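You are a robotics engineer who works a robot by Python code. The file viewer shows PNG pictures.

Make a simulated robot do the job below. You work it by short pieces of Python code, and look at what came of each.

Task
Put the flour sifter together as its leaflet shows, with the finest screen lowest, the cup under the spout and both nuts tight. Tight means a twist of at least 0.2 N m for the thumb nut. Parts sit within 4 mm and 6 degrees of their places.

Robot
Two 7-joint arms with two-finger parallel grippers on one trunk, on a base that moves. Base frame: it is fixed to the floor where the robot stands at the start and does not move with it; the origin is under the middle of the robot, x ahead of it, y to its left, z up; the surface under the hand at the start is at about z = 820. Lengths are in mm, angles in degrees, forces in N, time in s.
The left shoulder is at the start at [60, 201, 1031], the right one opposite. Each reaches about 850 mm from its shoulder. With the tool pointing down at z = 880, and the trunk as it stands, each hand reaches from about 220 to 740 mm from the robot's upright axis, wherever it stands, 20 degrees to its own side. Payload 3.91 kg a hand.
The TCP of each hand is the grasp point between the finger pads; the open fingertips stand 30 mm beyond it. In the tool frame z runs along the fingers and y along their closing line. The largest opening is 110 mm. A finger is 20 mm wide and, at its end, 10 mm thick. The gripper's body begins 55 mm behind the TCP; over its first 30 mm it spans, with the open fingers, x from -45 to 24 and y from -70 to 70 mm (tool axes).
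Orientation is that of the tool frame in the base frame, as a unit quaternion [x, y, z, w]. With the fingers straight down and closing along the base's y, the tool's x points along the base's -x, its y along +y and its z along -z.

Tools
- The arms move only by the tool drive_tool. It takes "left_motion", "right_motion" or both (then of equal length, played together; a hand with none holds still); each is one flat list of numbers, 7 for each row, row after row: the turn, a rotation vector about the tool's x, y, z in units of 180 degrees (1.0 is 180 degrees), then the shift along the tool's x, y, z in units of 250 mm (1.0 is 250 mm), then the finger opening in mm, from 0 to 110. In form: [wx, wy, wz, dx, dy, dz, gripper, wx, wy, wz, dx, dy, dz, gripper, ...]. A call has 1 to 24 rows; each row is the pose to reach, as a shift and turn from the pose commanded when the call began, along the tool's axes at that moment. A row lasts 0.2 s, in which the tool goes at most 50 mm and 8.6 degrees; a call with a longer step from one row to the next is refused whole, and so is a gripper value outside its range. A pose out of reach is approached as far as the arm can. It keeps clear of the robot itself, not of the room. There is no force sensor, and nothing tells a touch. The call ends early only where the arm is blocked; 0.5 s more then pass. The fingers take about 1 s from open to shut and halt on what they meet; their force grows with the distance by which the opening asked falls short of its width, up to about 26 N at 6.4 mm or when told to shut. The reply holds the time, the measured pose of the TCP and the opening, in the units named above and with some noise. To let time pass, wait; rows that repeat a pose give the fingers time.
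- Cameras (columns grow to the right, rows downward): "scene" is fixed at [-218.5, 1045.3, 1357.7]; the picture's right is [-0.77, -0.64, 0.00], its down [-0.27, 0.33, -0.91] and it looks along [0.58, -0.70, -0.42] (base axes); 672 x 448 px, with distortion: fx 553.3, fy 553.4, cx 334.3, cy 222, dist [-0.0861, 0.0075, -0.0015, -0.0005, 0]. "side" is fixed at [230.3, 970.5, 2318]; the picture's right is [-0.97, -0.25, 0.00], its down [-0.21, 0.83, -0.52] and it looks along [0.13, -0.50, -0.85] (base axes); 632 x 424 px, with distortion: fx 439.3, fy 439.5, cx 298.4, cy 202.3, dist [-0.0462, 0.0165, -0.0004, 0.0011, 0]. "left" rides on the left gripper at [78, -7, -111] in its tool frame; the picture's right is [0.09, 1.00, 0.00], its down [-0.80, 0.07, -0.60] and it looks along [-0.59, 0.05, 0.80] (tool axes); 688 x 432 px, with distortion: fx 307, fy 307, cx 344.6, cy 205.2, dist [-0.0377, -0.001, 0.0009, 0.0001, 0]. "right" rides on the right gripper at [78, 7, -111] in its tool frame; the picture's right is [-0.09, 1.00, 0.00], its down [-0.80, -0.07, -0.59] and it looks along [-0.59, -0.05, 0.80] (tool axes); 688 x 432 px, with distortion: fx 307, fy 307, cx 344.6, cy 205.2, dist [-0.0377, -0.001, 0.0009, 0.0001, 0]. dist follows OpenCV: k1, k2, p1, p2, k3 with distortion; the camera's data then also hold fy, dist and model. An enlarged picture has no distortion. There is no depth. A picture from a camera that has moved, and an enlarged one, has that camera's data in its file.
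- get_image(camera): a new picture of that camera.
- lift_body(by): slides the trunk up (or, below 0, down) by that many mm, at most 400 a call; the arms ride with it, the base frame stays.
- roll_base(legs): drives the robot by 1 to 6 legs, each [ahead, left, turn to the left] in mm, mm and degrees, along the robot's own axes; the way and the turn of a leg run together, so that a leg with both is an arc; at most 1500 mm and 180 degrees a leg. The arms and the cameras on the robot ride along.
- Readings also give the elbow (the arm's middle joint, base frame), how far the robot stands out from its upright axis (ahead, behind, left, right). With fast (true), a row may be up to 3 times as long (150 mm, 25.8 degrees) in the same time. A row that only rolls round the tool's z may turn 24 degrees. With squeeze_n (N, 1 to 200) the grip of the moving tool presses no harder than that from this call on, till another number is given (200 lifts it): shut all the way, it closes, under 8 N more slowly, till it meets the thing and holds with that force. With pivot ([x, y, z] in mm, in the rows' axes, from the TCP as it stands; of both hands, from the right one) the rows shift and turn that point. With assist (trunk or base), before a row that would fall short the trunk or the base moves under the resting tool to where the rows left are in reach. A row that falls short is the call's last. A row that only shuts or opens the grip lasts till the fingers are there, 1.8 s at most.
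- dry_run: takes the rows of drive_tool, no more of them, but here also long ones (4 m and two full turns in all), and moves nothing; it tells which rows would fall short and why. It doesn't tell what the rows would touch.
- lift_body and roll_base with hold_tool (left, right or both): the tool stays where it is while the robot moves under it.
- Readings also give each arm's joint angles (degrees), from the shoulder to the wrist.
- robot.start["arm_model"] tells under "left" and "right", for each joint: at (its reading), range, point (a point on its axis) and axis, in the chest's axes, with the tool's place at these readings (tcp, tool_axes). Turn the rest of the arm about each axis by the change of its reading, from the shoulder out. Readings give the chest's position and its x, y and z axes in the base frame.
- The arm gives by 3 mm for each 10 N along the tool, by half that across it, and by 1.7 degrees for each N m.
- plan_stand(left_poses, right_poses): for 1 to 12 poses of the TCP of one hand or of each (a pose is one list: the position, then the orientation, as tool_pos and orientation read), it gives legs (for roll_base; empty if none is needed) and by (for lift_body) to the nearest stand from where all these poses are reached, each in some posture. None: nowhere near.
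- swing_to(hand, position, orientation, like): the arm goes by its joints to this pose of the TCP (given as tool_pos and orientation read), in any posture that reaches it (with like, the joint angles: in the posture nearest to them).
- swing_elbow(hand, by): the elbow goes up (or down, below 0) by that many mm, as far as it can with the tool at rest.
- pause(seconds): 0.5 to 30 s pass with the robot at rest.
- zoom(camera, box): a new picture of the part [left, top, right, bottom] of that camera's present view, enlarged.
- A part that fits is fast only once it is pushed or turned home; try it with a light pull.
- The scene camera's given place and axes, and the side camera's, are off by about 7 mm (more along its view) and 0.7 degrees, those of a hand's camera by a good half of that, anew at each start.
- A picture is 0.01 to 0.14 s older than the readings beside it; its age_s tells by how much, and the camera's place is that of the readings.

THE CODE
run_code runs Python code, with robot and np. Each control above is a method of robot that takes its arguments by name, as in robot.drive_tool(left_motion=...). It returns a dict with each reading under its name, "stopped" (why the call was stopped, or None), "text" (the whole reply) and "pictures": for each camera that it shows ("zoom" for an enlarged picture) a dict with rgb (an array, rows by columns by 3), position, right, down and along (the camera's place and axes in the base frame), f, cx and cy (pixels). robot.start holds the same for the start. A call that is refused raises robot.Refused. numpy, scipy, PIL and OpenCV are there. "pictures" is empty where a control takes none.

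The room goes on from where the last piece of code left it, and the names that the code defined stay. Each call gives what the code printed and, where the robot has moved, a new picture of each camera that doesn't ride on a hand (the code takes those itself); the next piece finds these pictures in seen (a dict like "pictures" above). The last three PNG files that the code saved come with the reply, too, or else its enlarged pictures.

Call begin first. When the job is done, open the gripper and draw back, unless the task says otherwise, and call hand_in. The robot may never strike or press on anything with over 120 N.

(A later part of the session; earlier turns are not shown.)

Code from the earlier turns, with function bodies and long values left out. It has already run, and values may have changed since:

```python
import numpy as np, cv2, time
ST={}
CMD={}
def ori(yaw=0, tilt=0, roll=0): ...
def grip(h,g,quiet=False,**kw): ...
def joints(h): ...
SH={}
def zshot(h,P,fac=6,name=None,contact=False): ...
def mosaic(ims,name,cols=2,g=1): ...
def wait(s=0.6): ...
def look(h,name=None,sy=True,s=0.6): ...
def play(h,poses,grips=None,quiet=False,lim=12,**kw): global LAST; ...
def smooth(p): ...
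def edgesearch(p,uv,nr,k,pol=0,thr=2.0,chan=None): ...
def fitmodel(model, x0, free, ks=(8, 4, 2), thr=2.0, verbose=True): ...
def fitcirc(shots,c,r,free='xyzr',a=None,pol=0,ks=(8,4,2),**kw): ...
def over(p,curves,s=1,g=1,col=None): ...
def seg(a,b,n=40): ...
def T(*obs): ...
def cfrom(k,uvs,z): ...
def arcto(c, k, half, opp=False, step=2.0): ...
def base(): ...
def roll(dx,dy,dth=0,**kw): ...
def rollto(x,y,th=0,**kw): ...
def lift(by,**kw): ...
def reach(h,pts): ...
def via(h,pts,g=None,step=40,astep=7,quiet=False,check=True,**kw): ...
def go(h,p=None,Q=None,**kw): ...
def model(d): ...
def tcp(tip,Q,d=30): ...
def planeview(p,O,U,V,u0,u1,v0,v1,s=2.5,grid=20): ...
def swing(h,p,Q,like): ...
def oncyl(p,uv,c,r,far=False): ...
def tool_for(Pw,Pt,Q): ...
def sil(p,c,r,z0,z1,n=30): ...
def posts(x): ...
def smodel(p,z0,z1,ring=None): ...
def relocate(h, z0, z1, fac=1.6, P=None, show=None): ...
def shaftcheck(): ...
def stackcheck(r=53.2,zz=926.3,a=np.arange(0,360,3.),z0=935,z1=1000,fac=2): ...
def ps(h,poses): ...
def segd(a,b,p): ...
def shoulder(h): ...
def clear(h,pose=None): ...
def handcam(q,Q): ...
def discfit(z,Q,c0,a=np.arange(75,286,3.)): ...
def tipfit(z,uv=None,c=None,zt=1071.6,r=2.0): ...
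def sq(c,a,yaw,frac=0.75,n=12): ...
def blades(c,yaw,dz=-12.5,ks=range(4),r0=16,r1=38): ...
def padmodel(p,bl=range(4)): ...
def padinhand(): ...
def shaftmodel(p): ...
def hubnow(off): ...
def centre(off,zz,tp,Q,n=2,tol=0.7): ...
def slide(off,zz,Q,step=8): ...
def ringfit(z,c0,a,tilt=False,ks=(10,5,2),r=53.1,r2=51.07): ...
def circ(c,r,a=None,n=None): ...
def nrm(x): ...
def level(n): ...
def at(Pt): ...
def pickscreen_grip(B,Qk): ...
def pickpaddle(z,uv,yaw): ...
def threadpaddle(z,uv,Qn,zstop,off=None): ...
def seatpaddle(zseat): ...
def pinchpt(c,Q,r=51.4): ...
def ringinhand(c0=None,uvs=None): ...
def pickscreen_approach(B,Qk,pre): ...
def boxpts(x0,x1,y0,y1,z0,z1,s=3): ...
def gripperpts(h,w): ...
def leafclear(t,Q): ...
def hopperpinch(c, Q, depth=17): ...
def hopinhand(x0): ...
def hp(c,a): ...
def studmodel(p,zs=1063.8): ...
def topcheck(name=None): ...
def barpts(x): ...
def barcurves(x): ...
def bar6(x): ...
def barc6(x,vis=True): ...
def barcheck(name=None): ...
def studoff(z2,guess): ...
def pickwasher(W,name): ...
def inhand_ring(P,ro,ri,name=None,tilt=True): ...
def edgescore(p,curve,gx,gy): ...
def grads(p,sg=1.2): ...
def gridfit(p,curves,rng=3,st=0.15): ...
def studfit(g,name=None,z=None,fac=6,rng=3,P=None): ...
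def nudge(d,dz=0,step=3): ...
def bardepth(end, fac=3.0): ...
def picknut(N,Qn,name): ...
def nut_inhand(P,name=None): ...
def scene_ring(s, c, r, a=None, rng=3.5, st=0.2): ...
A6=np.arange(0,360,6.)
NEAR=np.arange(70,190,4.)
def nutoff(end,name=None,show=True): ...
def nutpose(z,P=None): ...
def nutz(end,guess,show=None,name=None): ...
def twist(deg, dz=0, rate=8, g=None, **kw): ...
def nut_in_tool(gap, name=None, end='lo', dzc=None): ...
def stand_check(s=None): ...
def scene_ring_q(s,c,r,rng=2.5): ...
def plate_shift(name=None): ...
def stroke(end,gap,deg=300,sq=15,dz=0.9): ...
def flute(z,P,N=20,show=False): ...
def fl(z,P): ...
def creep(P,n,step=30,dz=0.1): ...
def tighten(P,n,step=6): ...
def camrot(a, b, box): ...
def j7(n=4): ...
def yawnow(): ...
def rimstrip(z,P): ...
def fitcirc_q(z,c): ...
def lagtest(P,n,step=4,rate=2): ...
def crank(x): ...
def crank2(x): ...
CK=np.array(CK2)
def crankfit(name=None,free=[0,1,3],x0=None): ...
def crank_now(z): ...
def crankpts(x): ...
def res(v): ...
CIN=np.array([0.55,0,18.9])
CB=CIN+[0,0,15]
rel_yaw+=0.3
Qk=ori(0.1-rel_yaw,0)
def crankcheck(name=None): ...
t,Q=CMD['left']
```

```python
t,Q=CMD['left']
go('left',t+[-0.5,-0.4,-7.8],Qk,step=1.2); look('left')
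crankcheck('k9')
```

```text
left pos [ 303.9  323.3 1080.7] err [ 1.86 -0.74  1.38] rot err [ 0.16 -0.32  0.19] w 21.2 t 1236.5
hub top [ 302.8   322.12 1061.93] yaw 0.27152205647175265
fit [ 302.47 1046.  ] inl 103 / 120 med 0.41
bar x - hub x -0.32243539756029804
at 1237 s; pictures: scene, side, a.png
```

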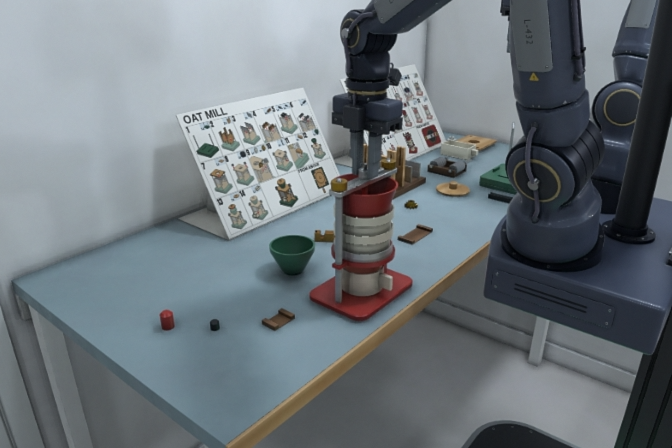

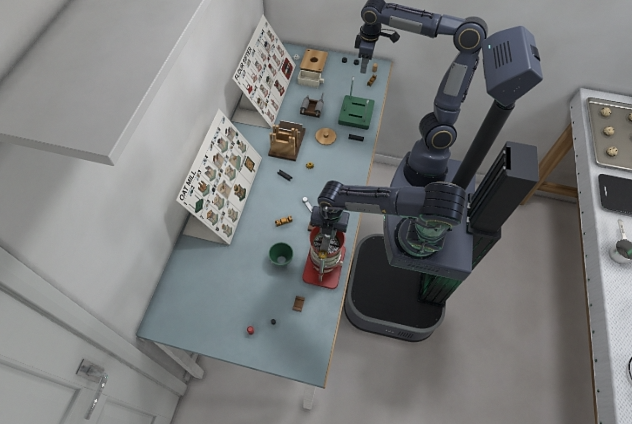

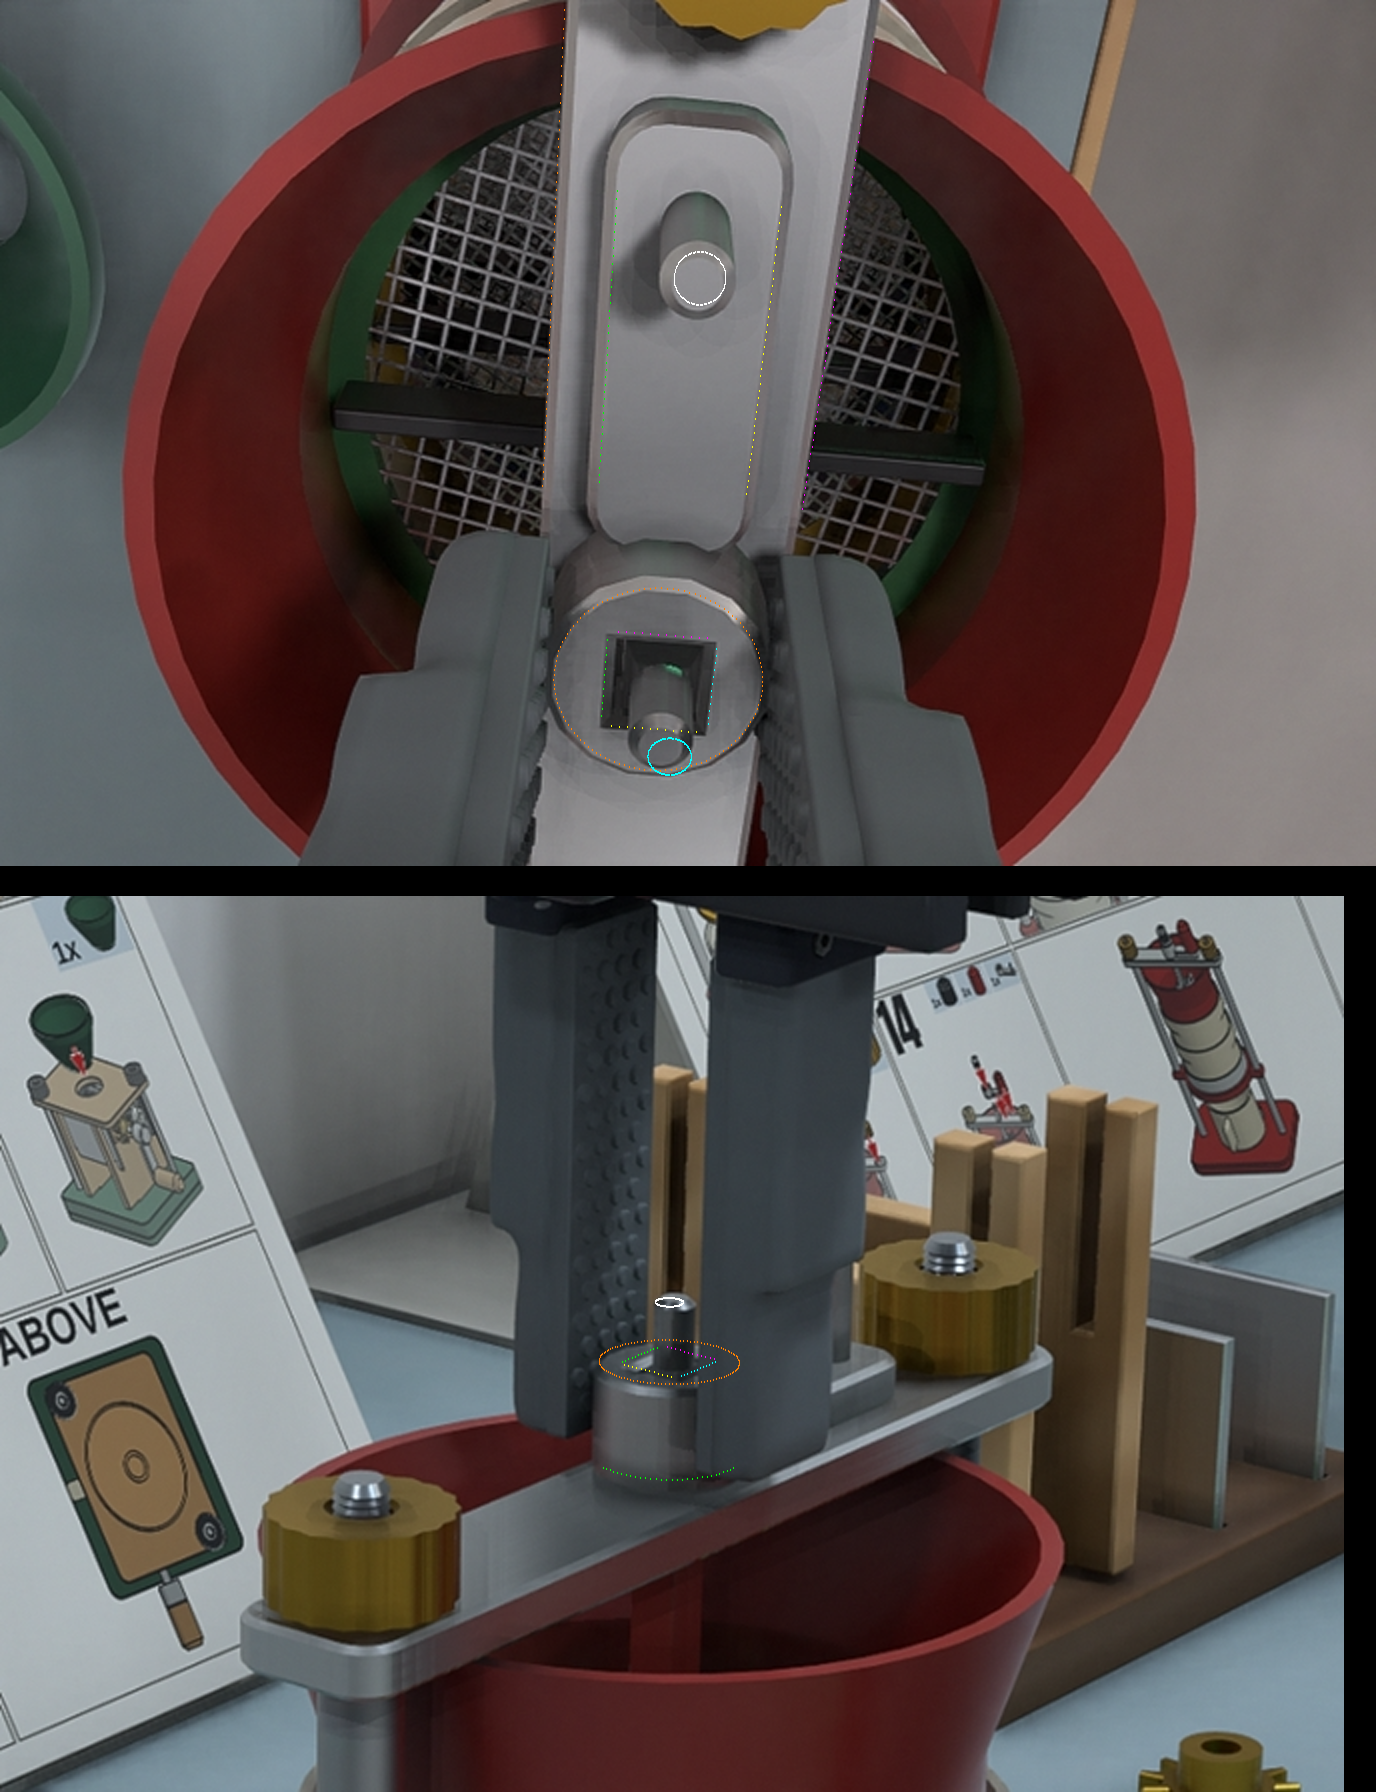

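```python
grip('left',36); look('left'); t,Q=CMD['left']; go('left',t+[0,0,55],Q,step=12); look('left')
z=zshot('left',[302,305,1058],3.2,'k10'); s=zshot('scene',[302,315,1060],6,'k10s')
x0=CK.copy(); x0[:4]=[302,323.7,1061.8,0]
x=fitmodel(lambda x:[(z,k,0) for k in crank(x)],x0,[0,1,3],ks=(8,4,2))
mosaic([over(z,crank(x),2),over(s,[],2)],'a.png',cols=1)
```

```text
left pos [ 303.8  322.2 1079.7] err [ 1.06 -0.45 -1.13] rot err [ 0.11 -0.03  0.02] w 36.2 t 1237.9
left pos [ 302.3  323.2 1134.5] err [-0.52  1.    0.6 ] rot err [ 0.   -0.08 -0.08] w 36.2 t 1239.9
fit [ 301.97  323.11 1061.8     0.46    0.      5.21   10.04   40.      6.69    7.01   -9.14] inl 359 / 368 med 0.09
at 1241 s; pictures: scene, side, a.png
```

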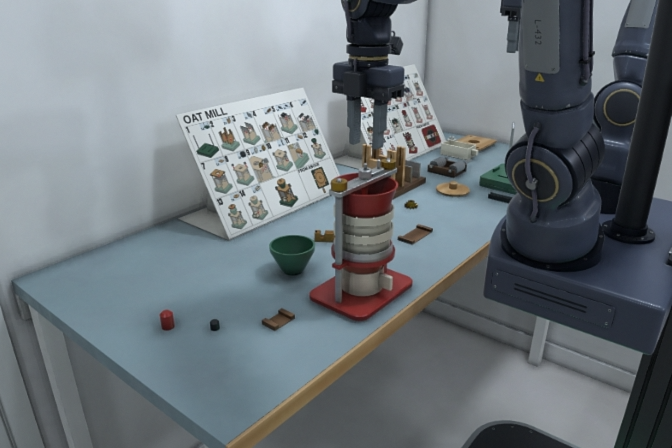

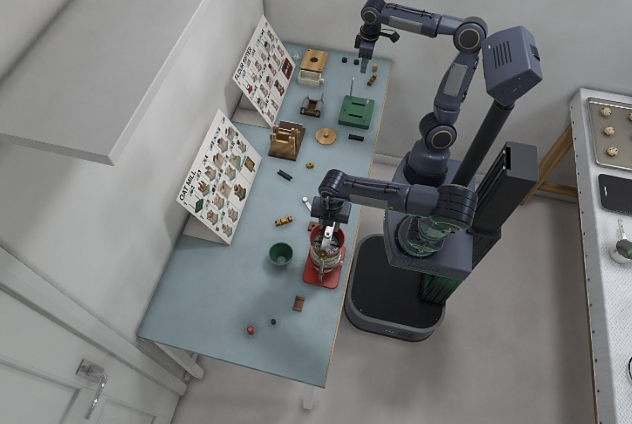

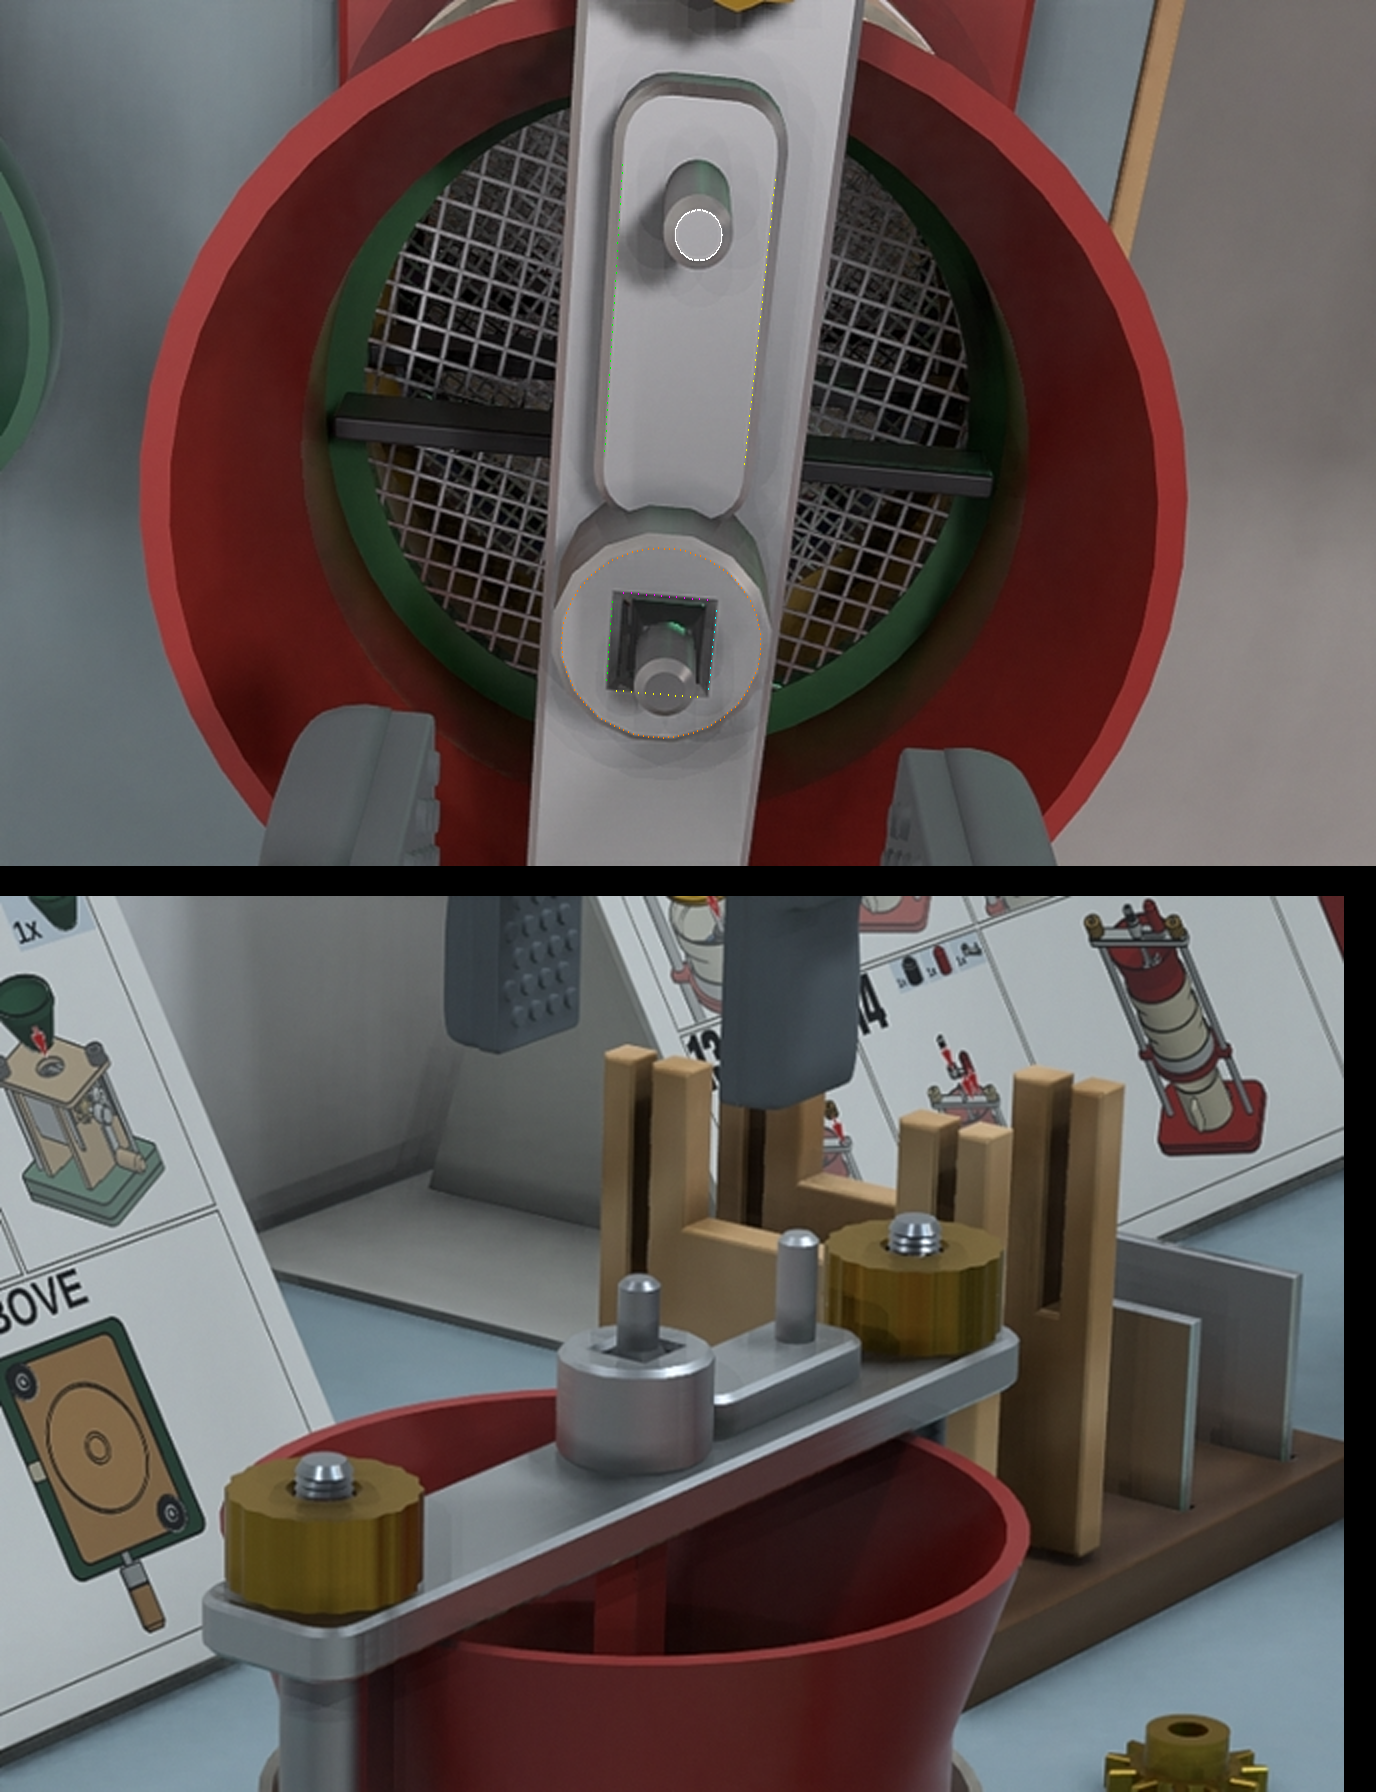

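```python
Qp=ori(90,0)
via('left',[([310,340,1160],Qp),([423,570,1140],Qp),([423,580,925],Qp)],g=34,step=35); look('left'); joints('left'); clear('left')
z=zshot('left',[423,576.5,830],5,'cp1'); s=zshot('scene',[455,600,835],6,'cp1s')
mosaic([over(z,[],2,0.7),over(s,[],2,0.7)],'a.png',cols=1)
```

```text
left pos [424.1 579.3 926.1] err [ 1.1 -0.7  1.1] rot err [-0.41 -0.24 -0.16] w 33.9 t 1244.8
left [26.9, 43.2, -12.7, 74.2, -9.1, 51.9, 58.8] elbow [210.2, 454.6, 1320.6] chest [-50.0, 67.8, 1128.9]
left arm clearance to posts 150 elbow [ 210.2  454.6 1320.6]
at 1245 s; pictures: scene, side, a.png
```

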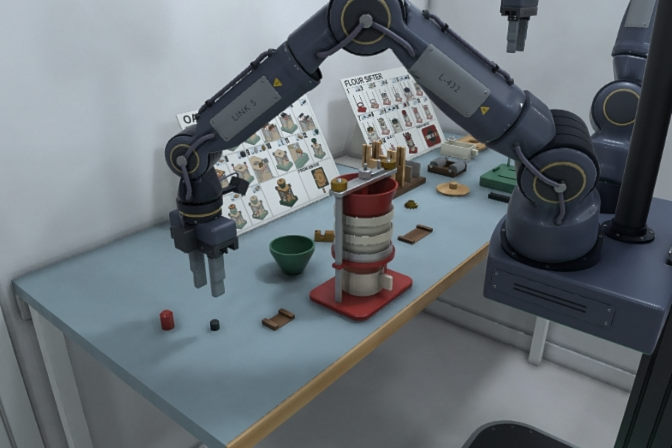

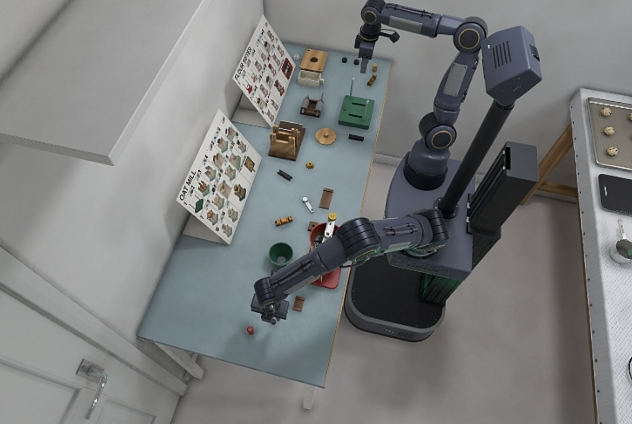

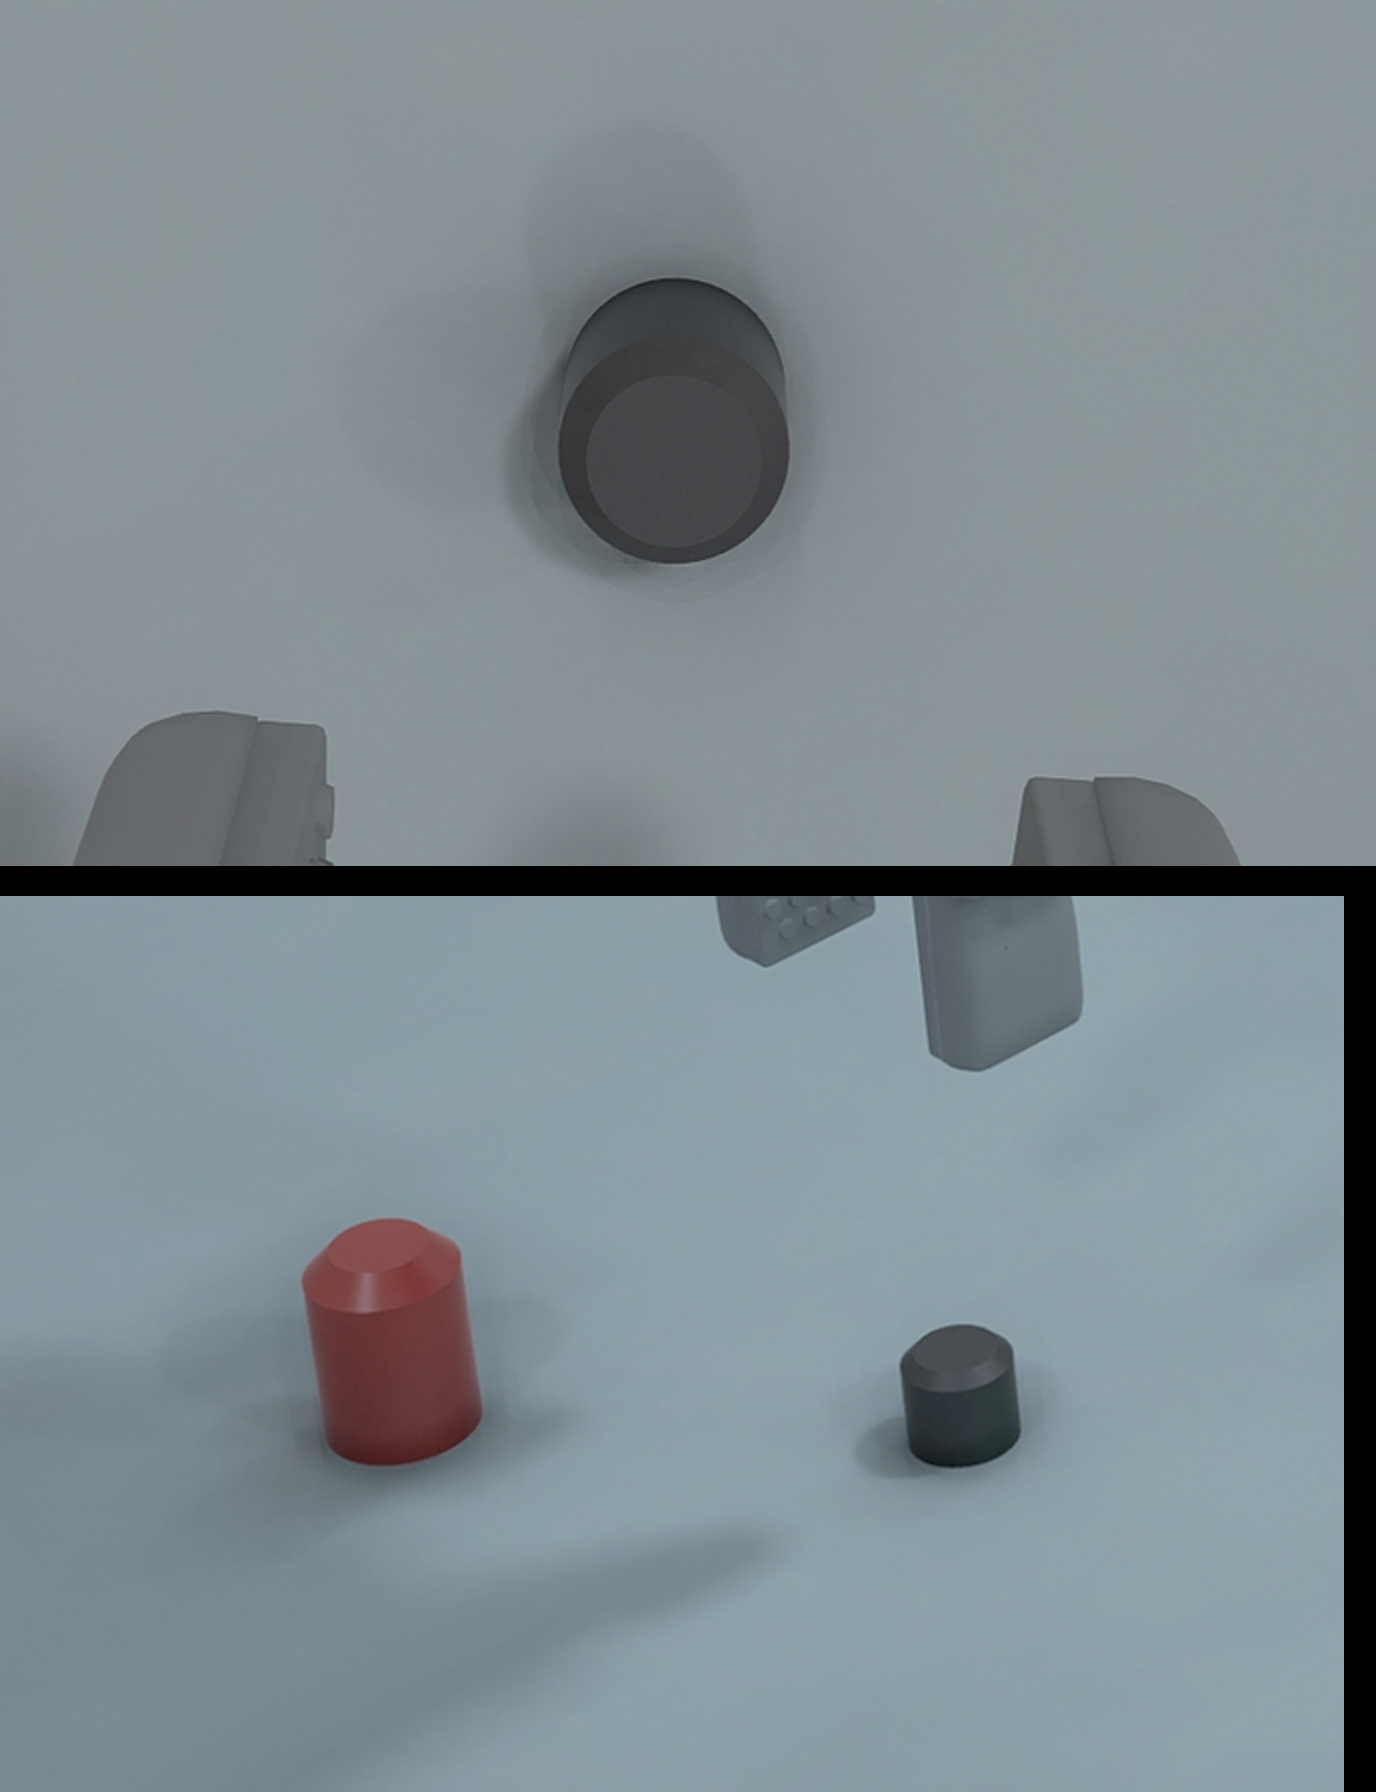

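```python
z=SH['cp1'];s=SH['cp1s']
A=T((z,(337,230.3)),(s,(478.8,225.7))); print(A); A=A[0]
AZ=np.degrees(np.arctan2(*(np.array(s['position'])-A)[[1,0]])); print(AZ)
def capm(x,az,top=True):
    # x: centre of top, r top, r body, chamfer height, full height; az: side towards the camera
    c=np.array(x[:3]); out=[circ(c,x[3])] if top else []
    return out+[circ(c-[0,0,x[5]],x[4],az+180+np.arange(-95,96,4.)) if az<0 else circ(c-[0,0,x[5]],x[4],az+np.arange(-95,96,4.)),circ(c-[0,0,x[6]],x[4],az+np.arange(-80,81,4.))]
CP=fitmodel(lambda x:[(z,k,0) for k in capm(x,-90)]+[(s,k,0) for k in capm(x,AZ)],[*A,6,8,2,15],[0,1,2,3,4,5,6],ks=(6,3,2),thr=1.0)
mosaic([over(z,capm(CP,-90),2,0.7),over(s,capm(CP,AZ),2,0.7)],'a.png',cols=1)
```

```text
(array([422.84, 576.22, 835.  ]), [0.4, 0.4])
143.8496603892632
fit [423.19 576.63 834.99   5.98   7.97   2.03  14.87] inl 324 / 418 med 0.20
at 1245 s; pictures: a.png
```

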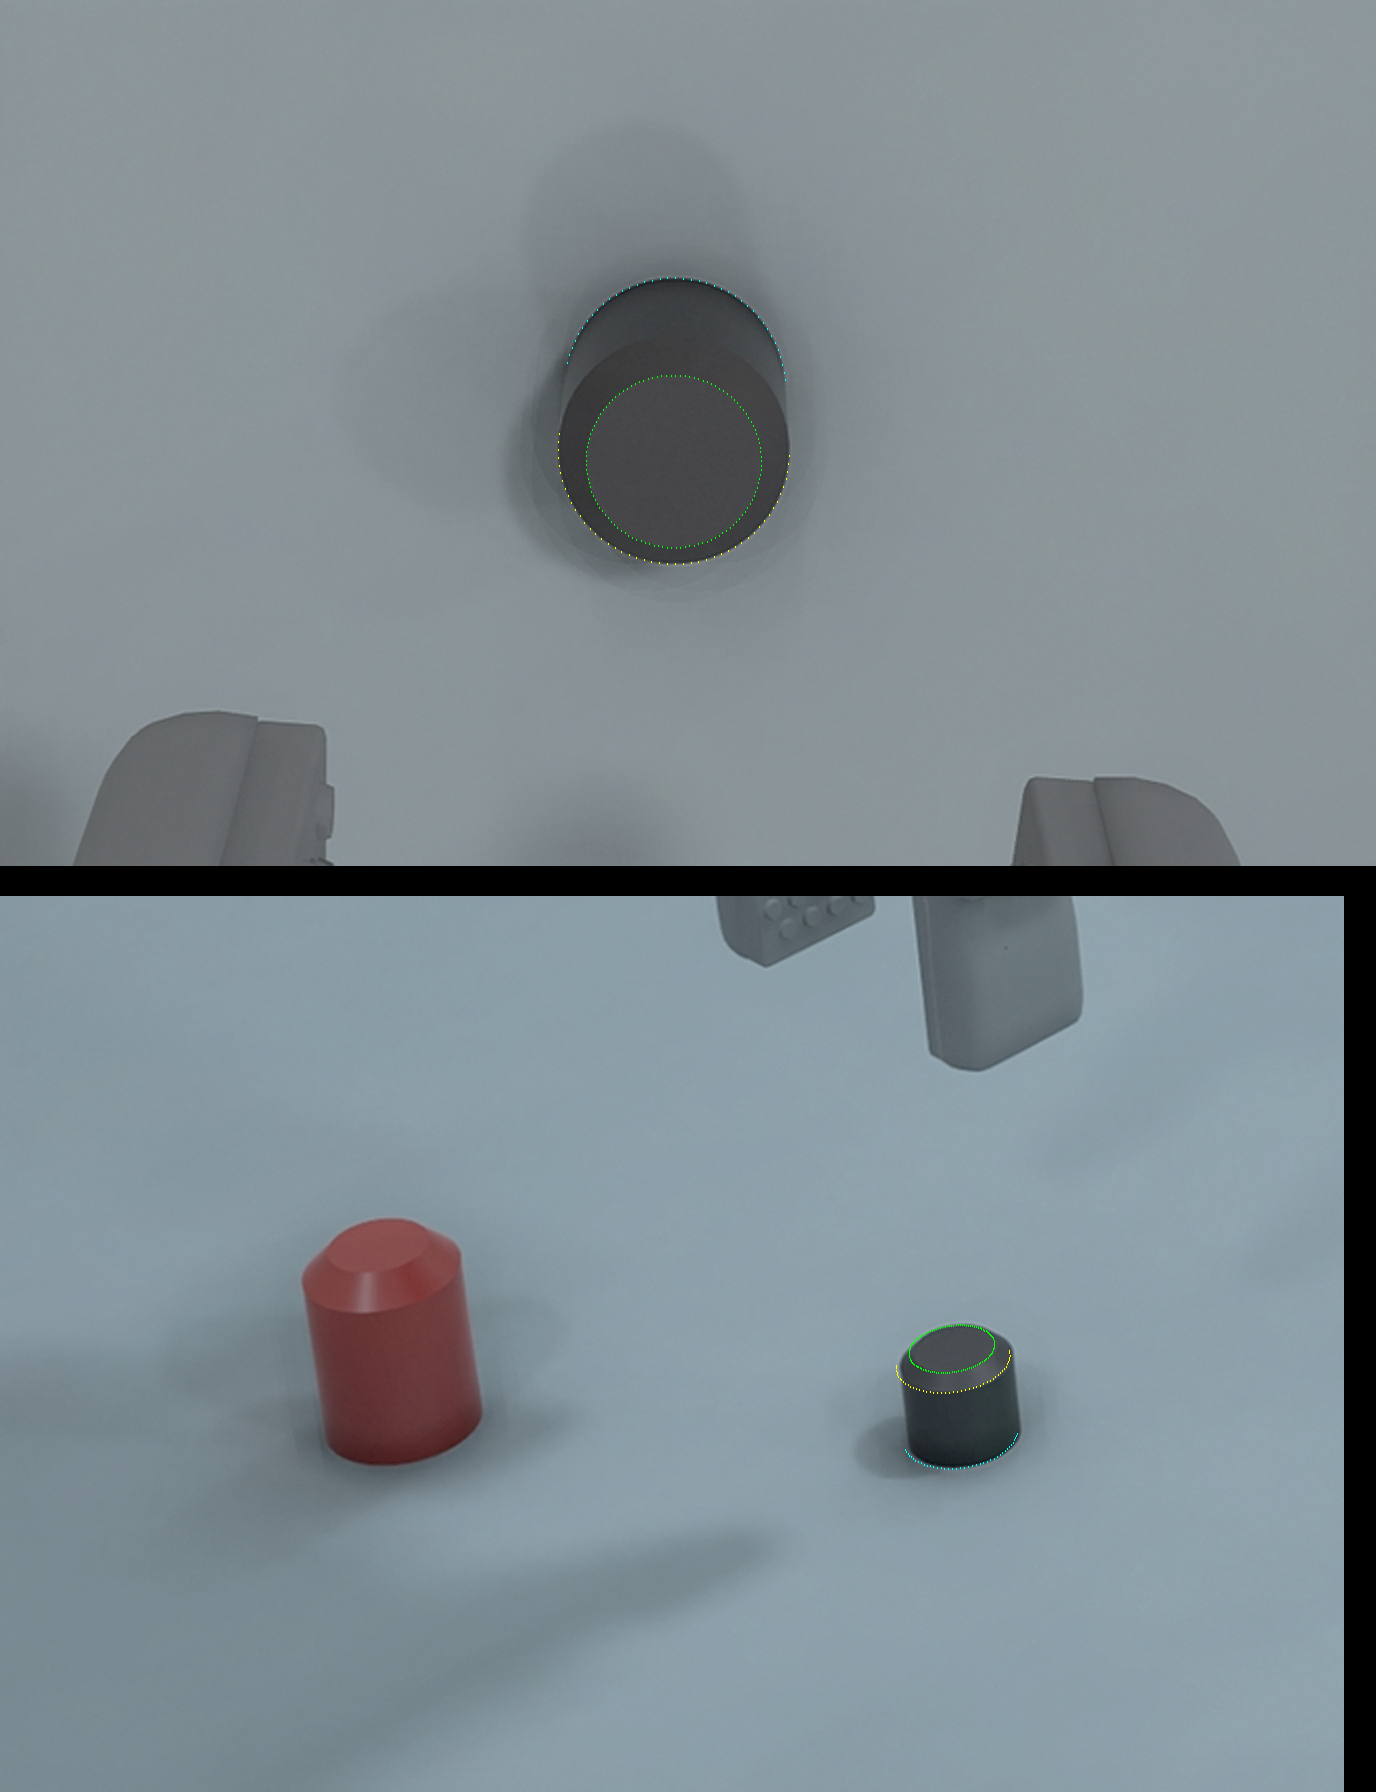

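```python
def handaz(Q): return np.degrees(np.arctan2(*Q.apply([1,0,0])[[1,0]]))
def capcurves(c,M,az):
    c=np.array(c); return [circ(c,M[3],A6),circ(c-[0,0,M[5]],M[4],az+180+np.arange(-70,71,4.)),circ(c-[0,0,M[6]],M[4],az+np.arange(-70,71,4.))]
def capfit(c,M,name=None,fac=4.5,free=[0,1],rng=2.5):
    z=zshot('left',np.array(c)-[0,0,5],fac,name); t,Q=z['tool']; az=handaz(Q)
    c=np.array(c,float)+gridfit(z,capcurves(c,M,az),rng,0.2)
    c=np.array(fitmodel(lambda v:[(z,k,0) for k in capcurves(v,M,az)],c,free,ks=(3,2),thr=1.0))
    P=Q.inv().apply(c-t); print('in tool',P); return c,P,over(z,capcurves(c,M,az),1,0.7)
CP=np.array(CP); CP[6]=15
go('left',[CP[0],CP[1],875],Qp,g=30,step=12); look('left')
c,P,im=capfit(CP[:3],CP)
go('left',[c[0],c[1],854.5],Qp,step=5); look('left')
c,P,im2=capfit(c,CP); s=zshot('scene',c,6)
mosaic([im,im2,over(s,[],1,0.7)],'a.png')
```

```text
left pos [426.1 578.1 874.2] err [ 2.91  1.47 -0.8 ] rot err [ 0.24  0.08 -0.16] w 30.1 t 1246.8
grid d 0.7 0.1 score 2.26 next 1.12
fit [423.96 576.64 834.99] inl 125 / 132 med 0.10
in tool [ 0.55  0.91 39.3 ]
left pos [422.7 578.2 853.6] err [-1.26  1.56 -0.9 ] rot err [-0.24 -0.08  0.  ] w 30.1 t 1248.6
grid d -1.3 -1.1 score 2.26 next 1.08
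fit [422.71 575.62 834.99] inl 118 / 132 med 0.15
in tool [ 1.38  0.09 18.5 ]
at 1249 s; pictures: scene, side, a.png
```

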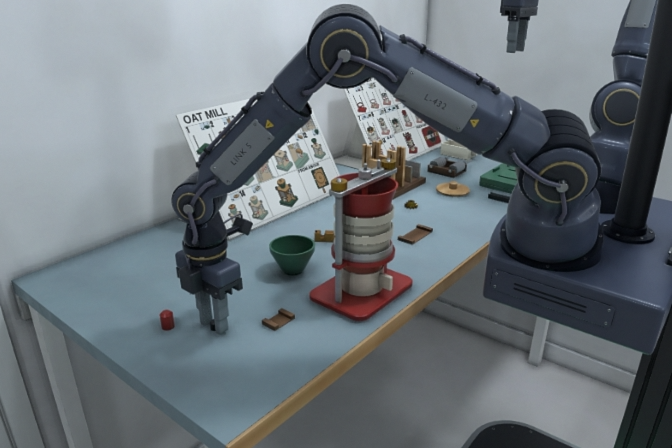

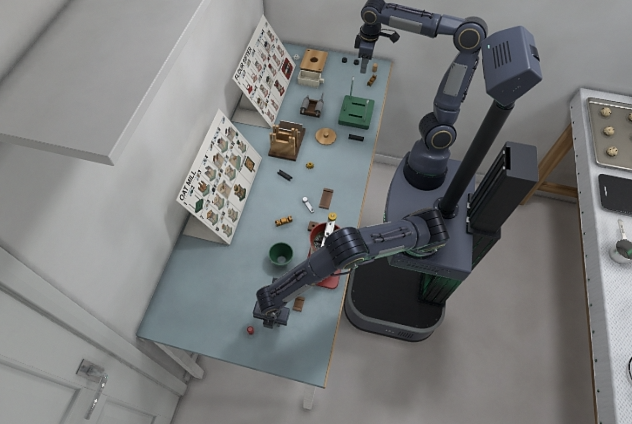

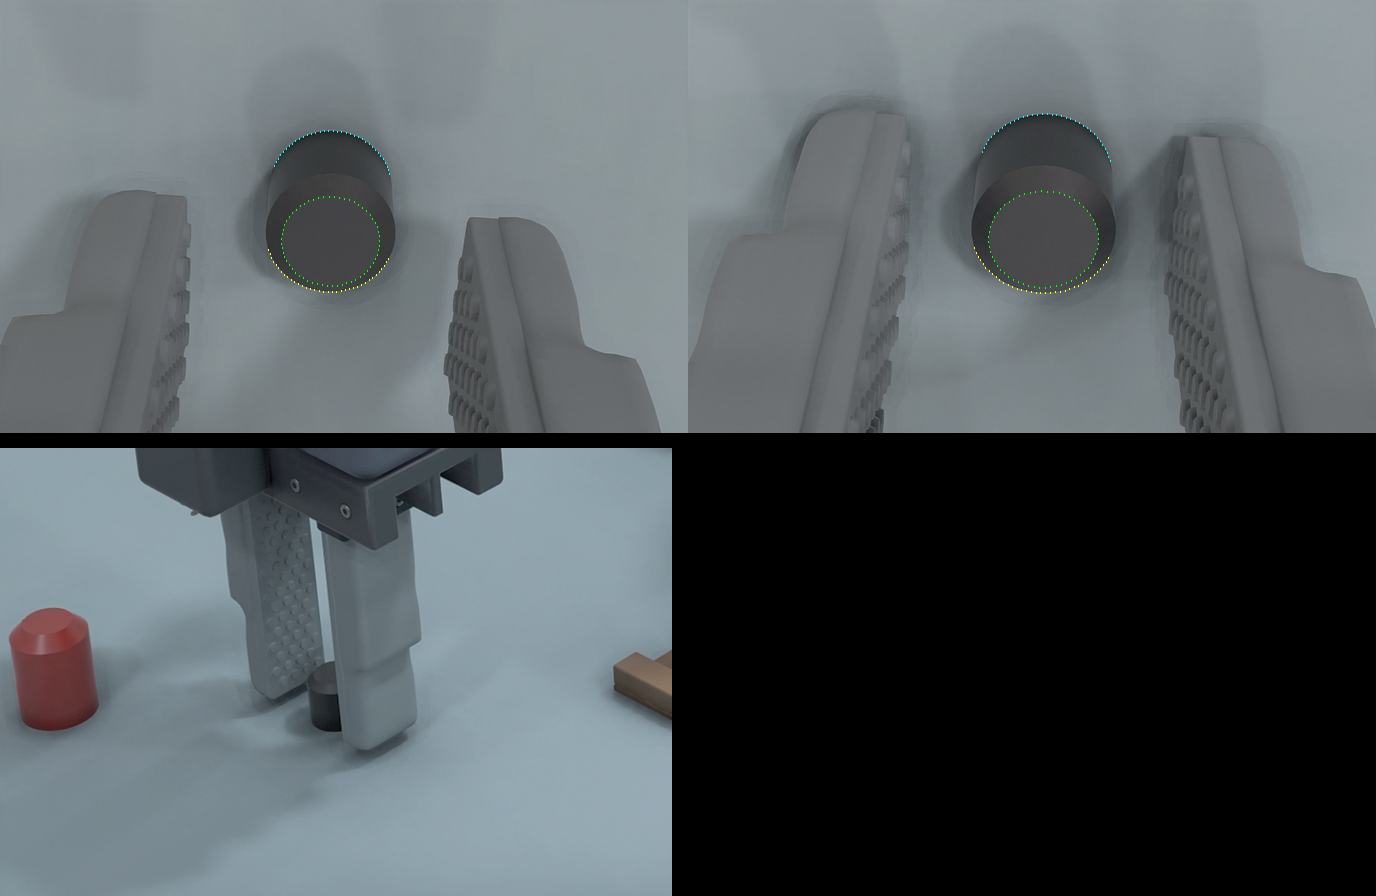

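```python
nudge([0,-0.6],0.5)
grip('left',0,squeeze_n=15); grip('left',0,squeeze_n=200); look('left'); c,P,im=capfit(c,CP)
t,Q=CMD['left']; go('left',t+[0,0,25],Q,step=8); look('left')
c,P1,im=capfit(at(P),CP); c,P2,im=capfit(c,CP,free=[0,1,2],rng=0.4)
assert 14<ST['left_width']<17 and np.linalg.norm(P1-P)<1.5
KIN=(P1+P2)/2; KB=KIN+[0,0,15]
Qs=ori(130,0)
via('left',[([423,576,1150],Qp),([310,335,1160],Qs),(tool_for([302,323.5,1098],KB,Qs),Qs)],step=30); look('left'); joints('left')
z=zshot('left',at(KB+[8,0,8]),4.5,'cp2'); s=zshot('scene',[302,323.5,1080],6,'cp2s')
mosaic([im,over(z,capcurves(at(KIN),CP,handaz(Qs))+[circ([302,323.5,1072.5],2)],1,0.7),over(s,[circ(at(KIN),6),circ(at(KB),8,NEAR),circ([302,323.5,1071.6],2)],1,0.7)],'a.png')
```

```text
left pos [424.  576.  854.1] err [ 0.88 -1.27  0.19] rot err [ 0.02  0.34 -0.01] w 15.4 t 1251.9
left pos [423.5 576.3 854.1] err [ 0.38 -0.97  0.19] rot err [ 0.02  0.34 -0.01] w 15.2 t 1252.3
grid d 0.3 0.7 score 2.02 next 1.02
fit [423.01 576.25 834.99] inl 117 / 132 med 0.12
in tool [ 0.1  -0.04 19.46]
left pos [423.7 576.2 880.4] err [ 0.69 -0.25  0.96] rot err [-0.01  0.05  0.03] w 15.2 t 1254.1
grid d -0.1 -0.1 score 2.38 next 1.16
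fit [423.18 576.28 860.24] inl 122 / 132 med 0.14
in tool [ 0.1  -0.03 19.46]
grid d 0.0 0.0 score 2.50 next 0.00
fit [423.18 576.26 860.28] inl 122 / 132 med 0.12
in tool [ 0.13 -0.03 19.42]
left pos [ 302.2  323.1 1132.1] err [ 0.3  -0.47 -0.34] rot err [ 0.21 -0.35  0.31] w 15.2 t 1259.3
left [-11.6, 1.5, -6.9, 112.0, -21.5, 69.3, 142.5] elbow [14.6, 382.7, 1448.7] chest [-49.7, 66.9, 1128.5]
at 1260 s; pictures: scene, side, a.png
```

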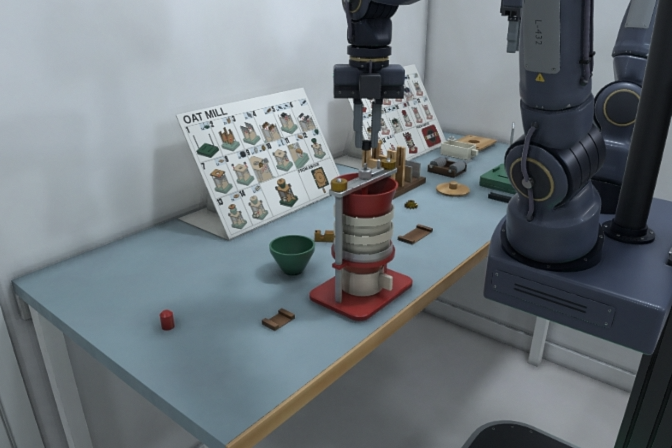

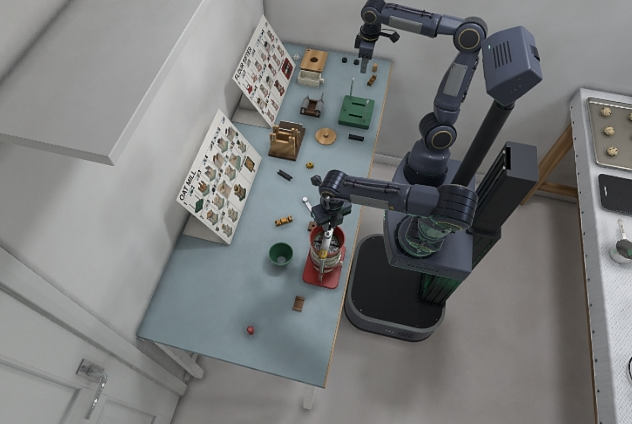

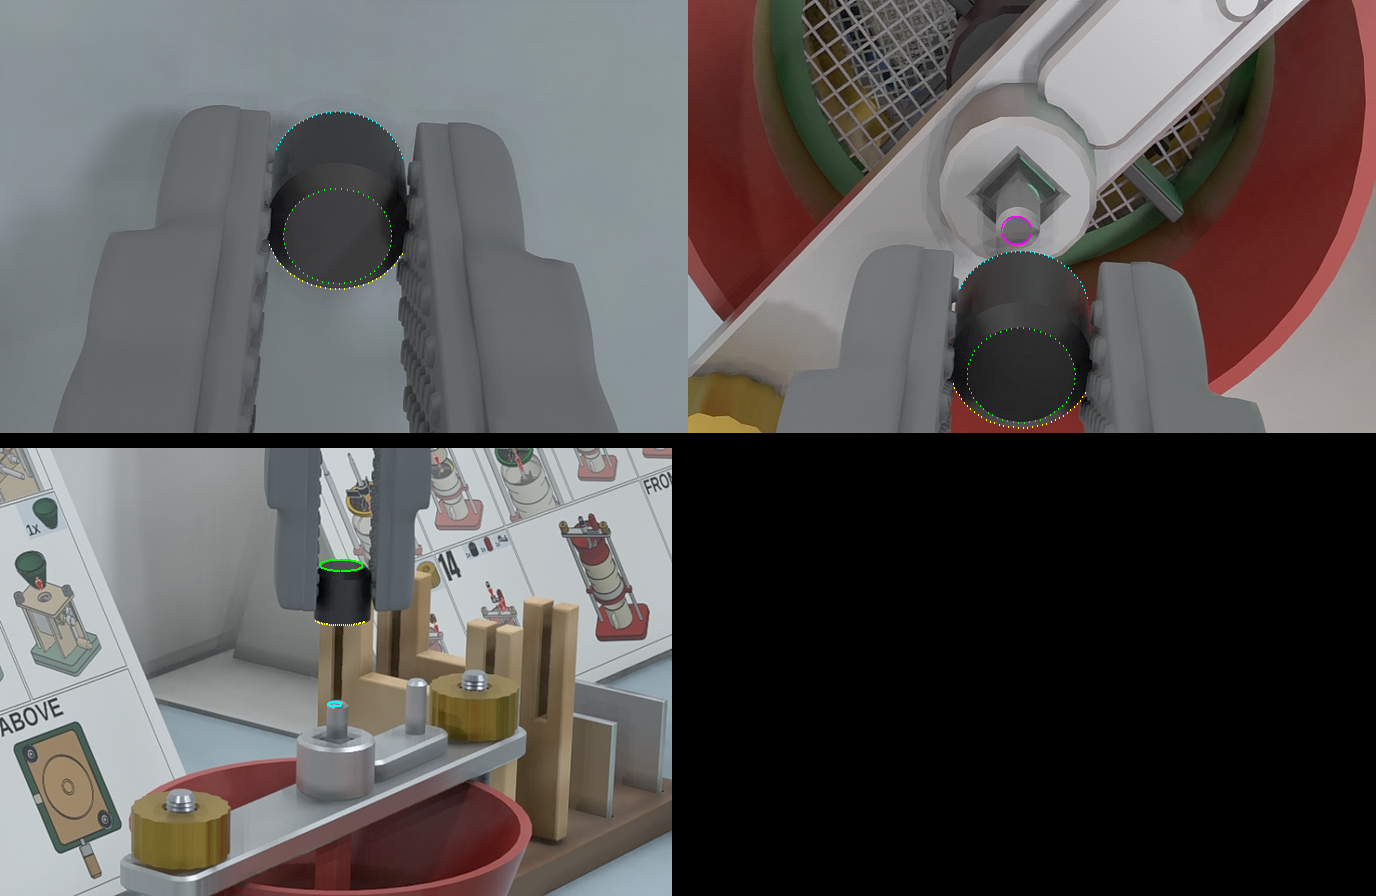

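```python
def scene_cap(s,top,M,rng=2.5):
    return scene_ring(s,top,[(M[3],0,A6),(M[4],-M[6],NEAR)],rng=rng,st=0.15)
z=SH['cp2']; s=SH['cp2s']; t,Q=z['tool']
S_tip=scene_ring(s,[302,323.5,1071.6],2.0,rng=1.5,st=0.1)
nt=scene_cap(s,t+Q.apply(KIN)-[0,0,0.5],CP)
dzc=(t+Q.apply(KIN))[2]-nt[2]+(S_tip[2]-1071.6); print('S_tip',S_tip,'dzc',dzc)
c=np.array([302,323.5,1071.6+dzc]); c=c+gridfit(z,[circ(c,2,A6)],2,0.1); tp=fitcirc([z],c,2,'xy',ks=(2,2))
def hubcurves(c,az): return [circ(c,10.04,az+np.arange(-100,101,3.))]
az=handaz(Q); c=np.array([tp[0],tp[1],1061+dzc]); c=c+gridfit(z,hubcurves(c,az)+sq(c,5.21,0.4,0.8),2,0.1)
hb=np.array(fitmodel(lambda v:[(z,k,0) for k in hubcurves(v,az)],c,[0,1],ks=(2,2)))
d=tp[:2]-(t+Q.apply(KB))[:2]; gap=nt[2]-15-S_tip[2]
print('tip-cap',d,'gap',gap,'hub-tip',hb[:2]-tp[:2],'lateral scene',(S_tip-nt)[:2]@[.77,.64],'hand',d@[.77,.64])
HO=hb[:2]-tp[:2]
mosaic([over(z,[circ(tp[:3],2)]+hubcurves(hb,az),2,0.9)],'a.png',cols=1)
```

```text
scene ring du -0.60 dz 0.30 score 2.37
scene ring du -0.85 dz 0.20 score 2.94
S_tip [ 301.54  323.12 1071.9 ] dzc 0.599999999999909
grid d -0.3 0.1 score 2.55 next 1.55
fit [ 301.68  323.58 1072.2     2.  ] inl 113 / 120 med 0.06
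grid d 0.4 -0.3 score 2.15 next 1.69
fit [ 302.07  323.3  1061.6 ] inl 60 / 67 med 0.32
tip-cap [0.07 1.03] gap 24.766762225627872 hub-tip [ 0.38 -0.27] lateral scene 1.2320083025724455 hand 0.7103293401553594
at 1260 s; pictures: a.png
```

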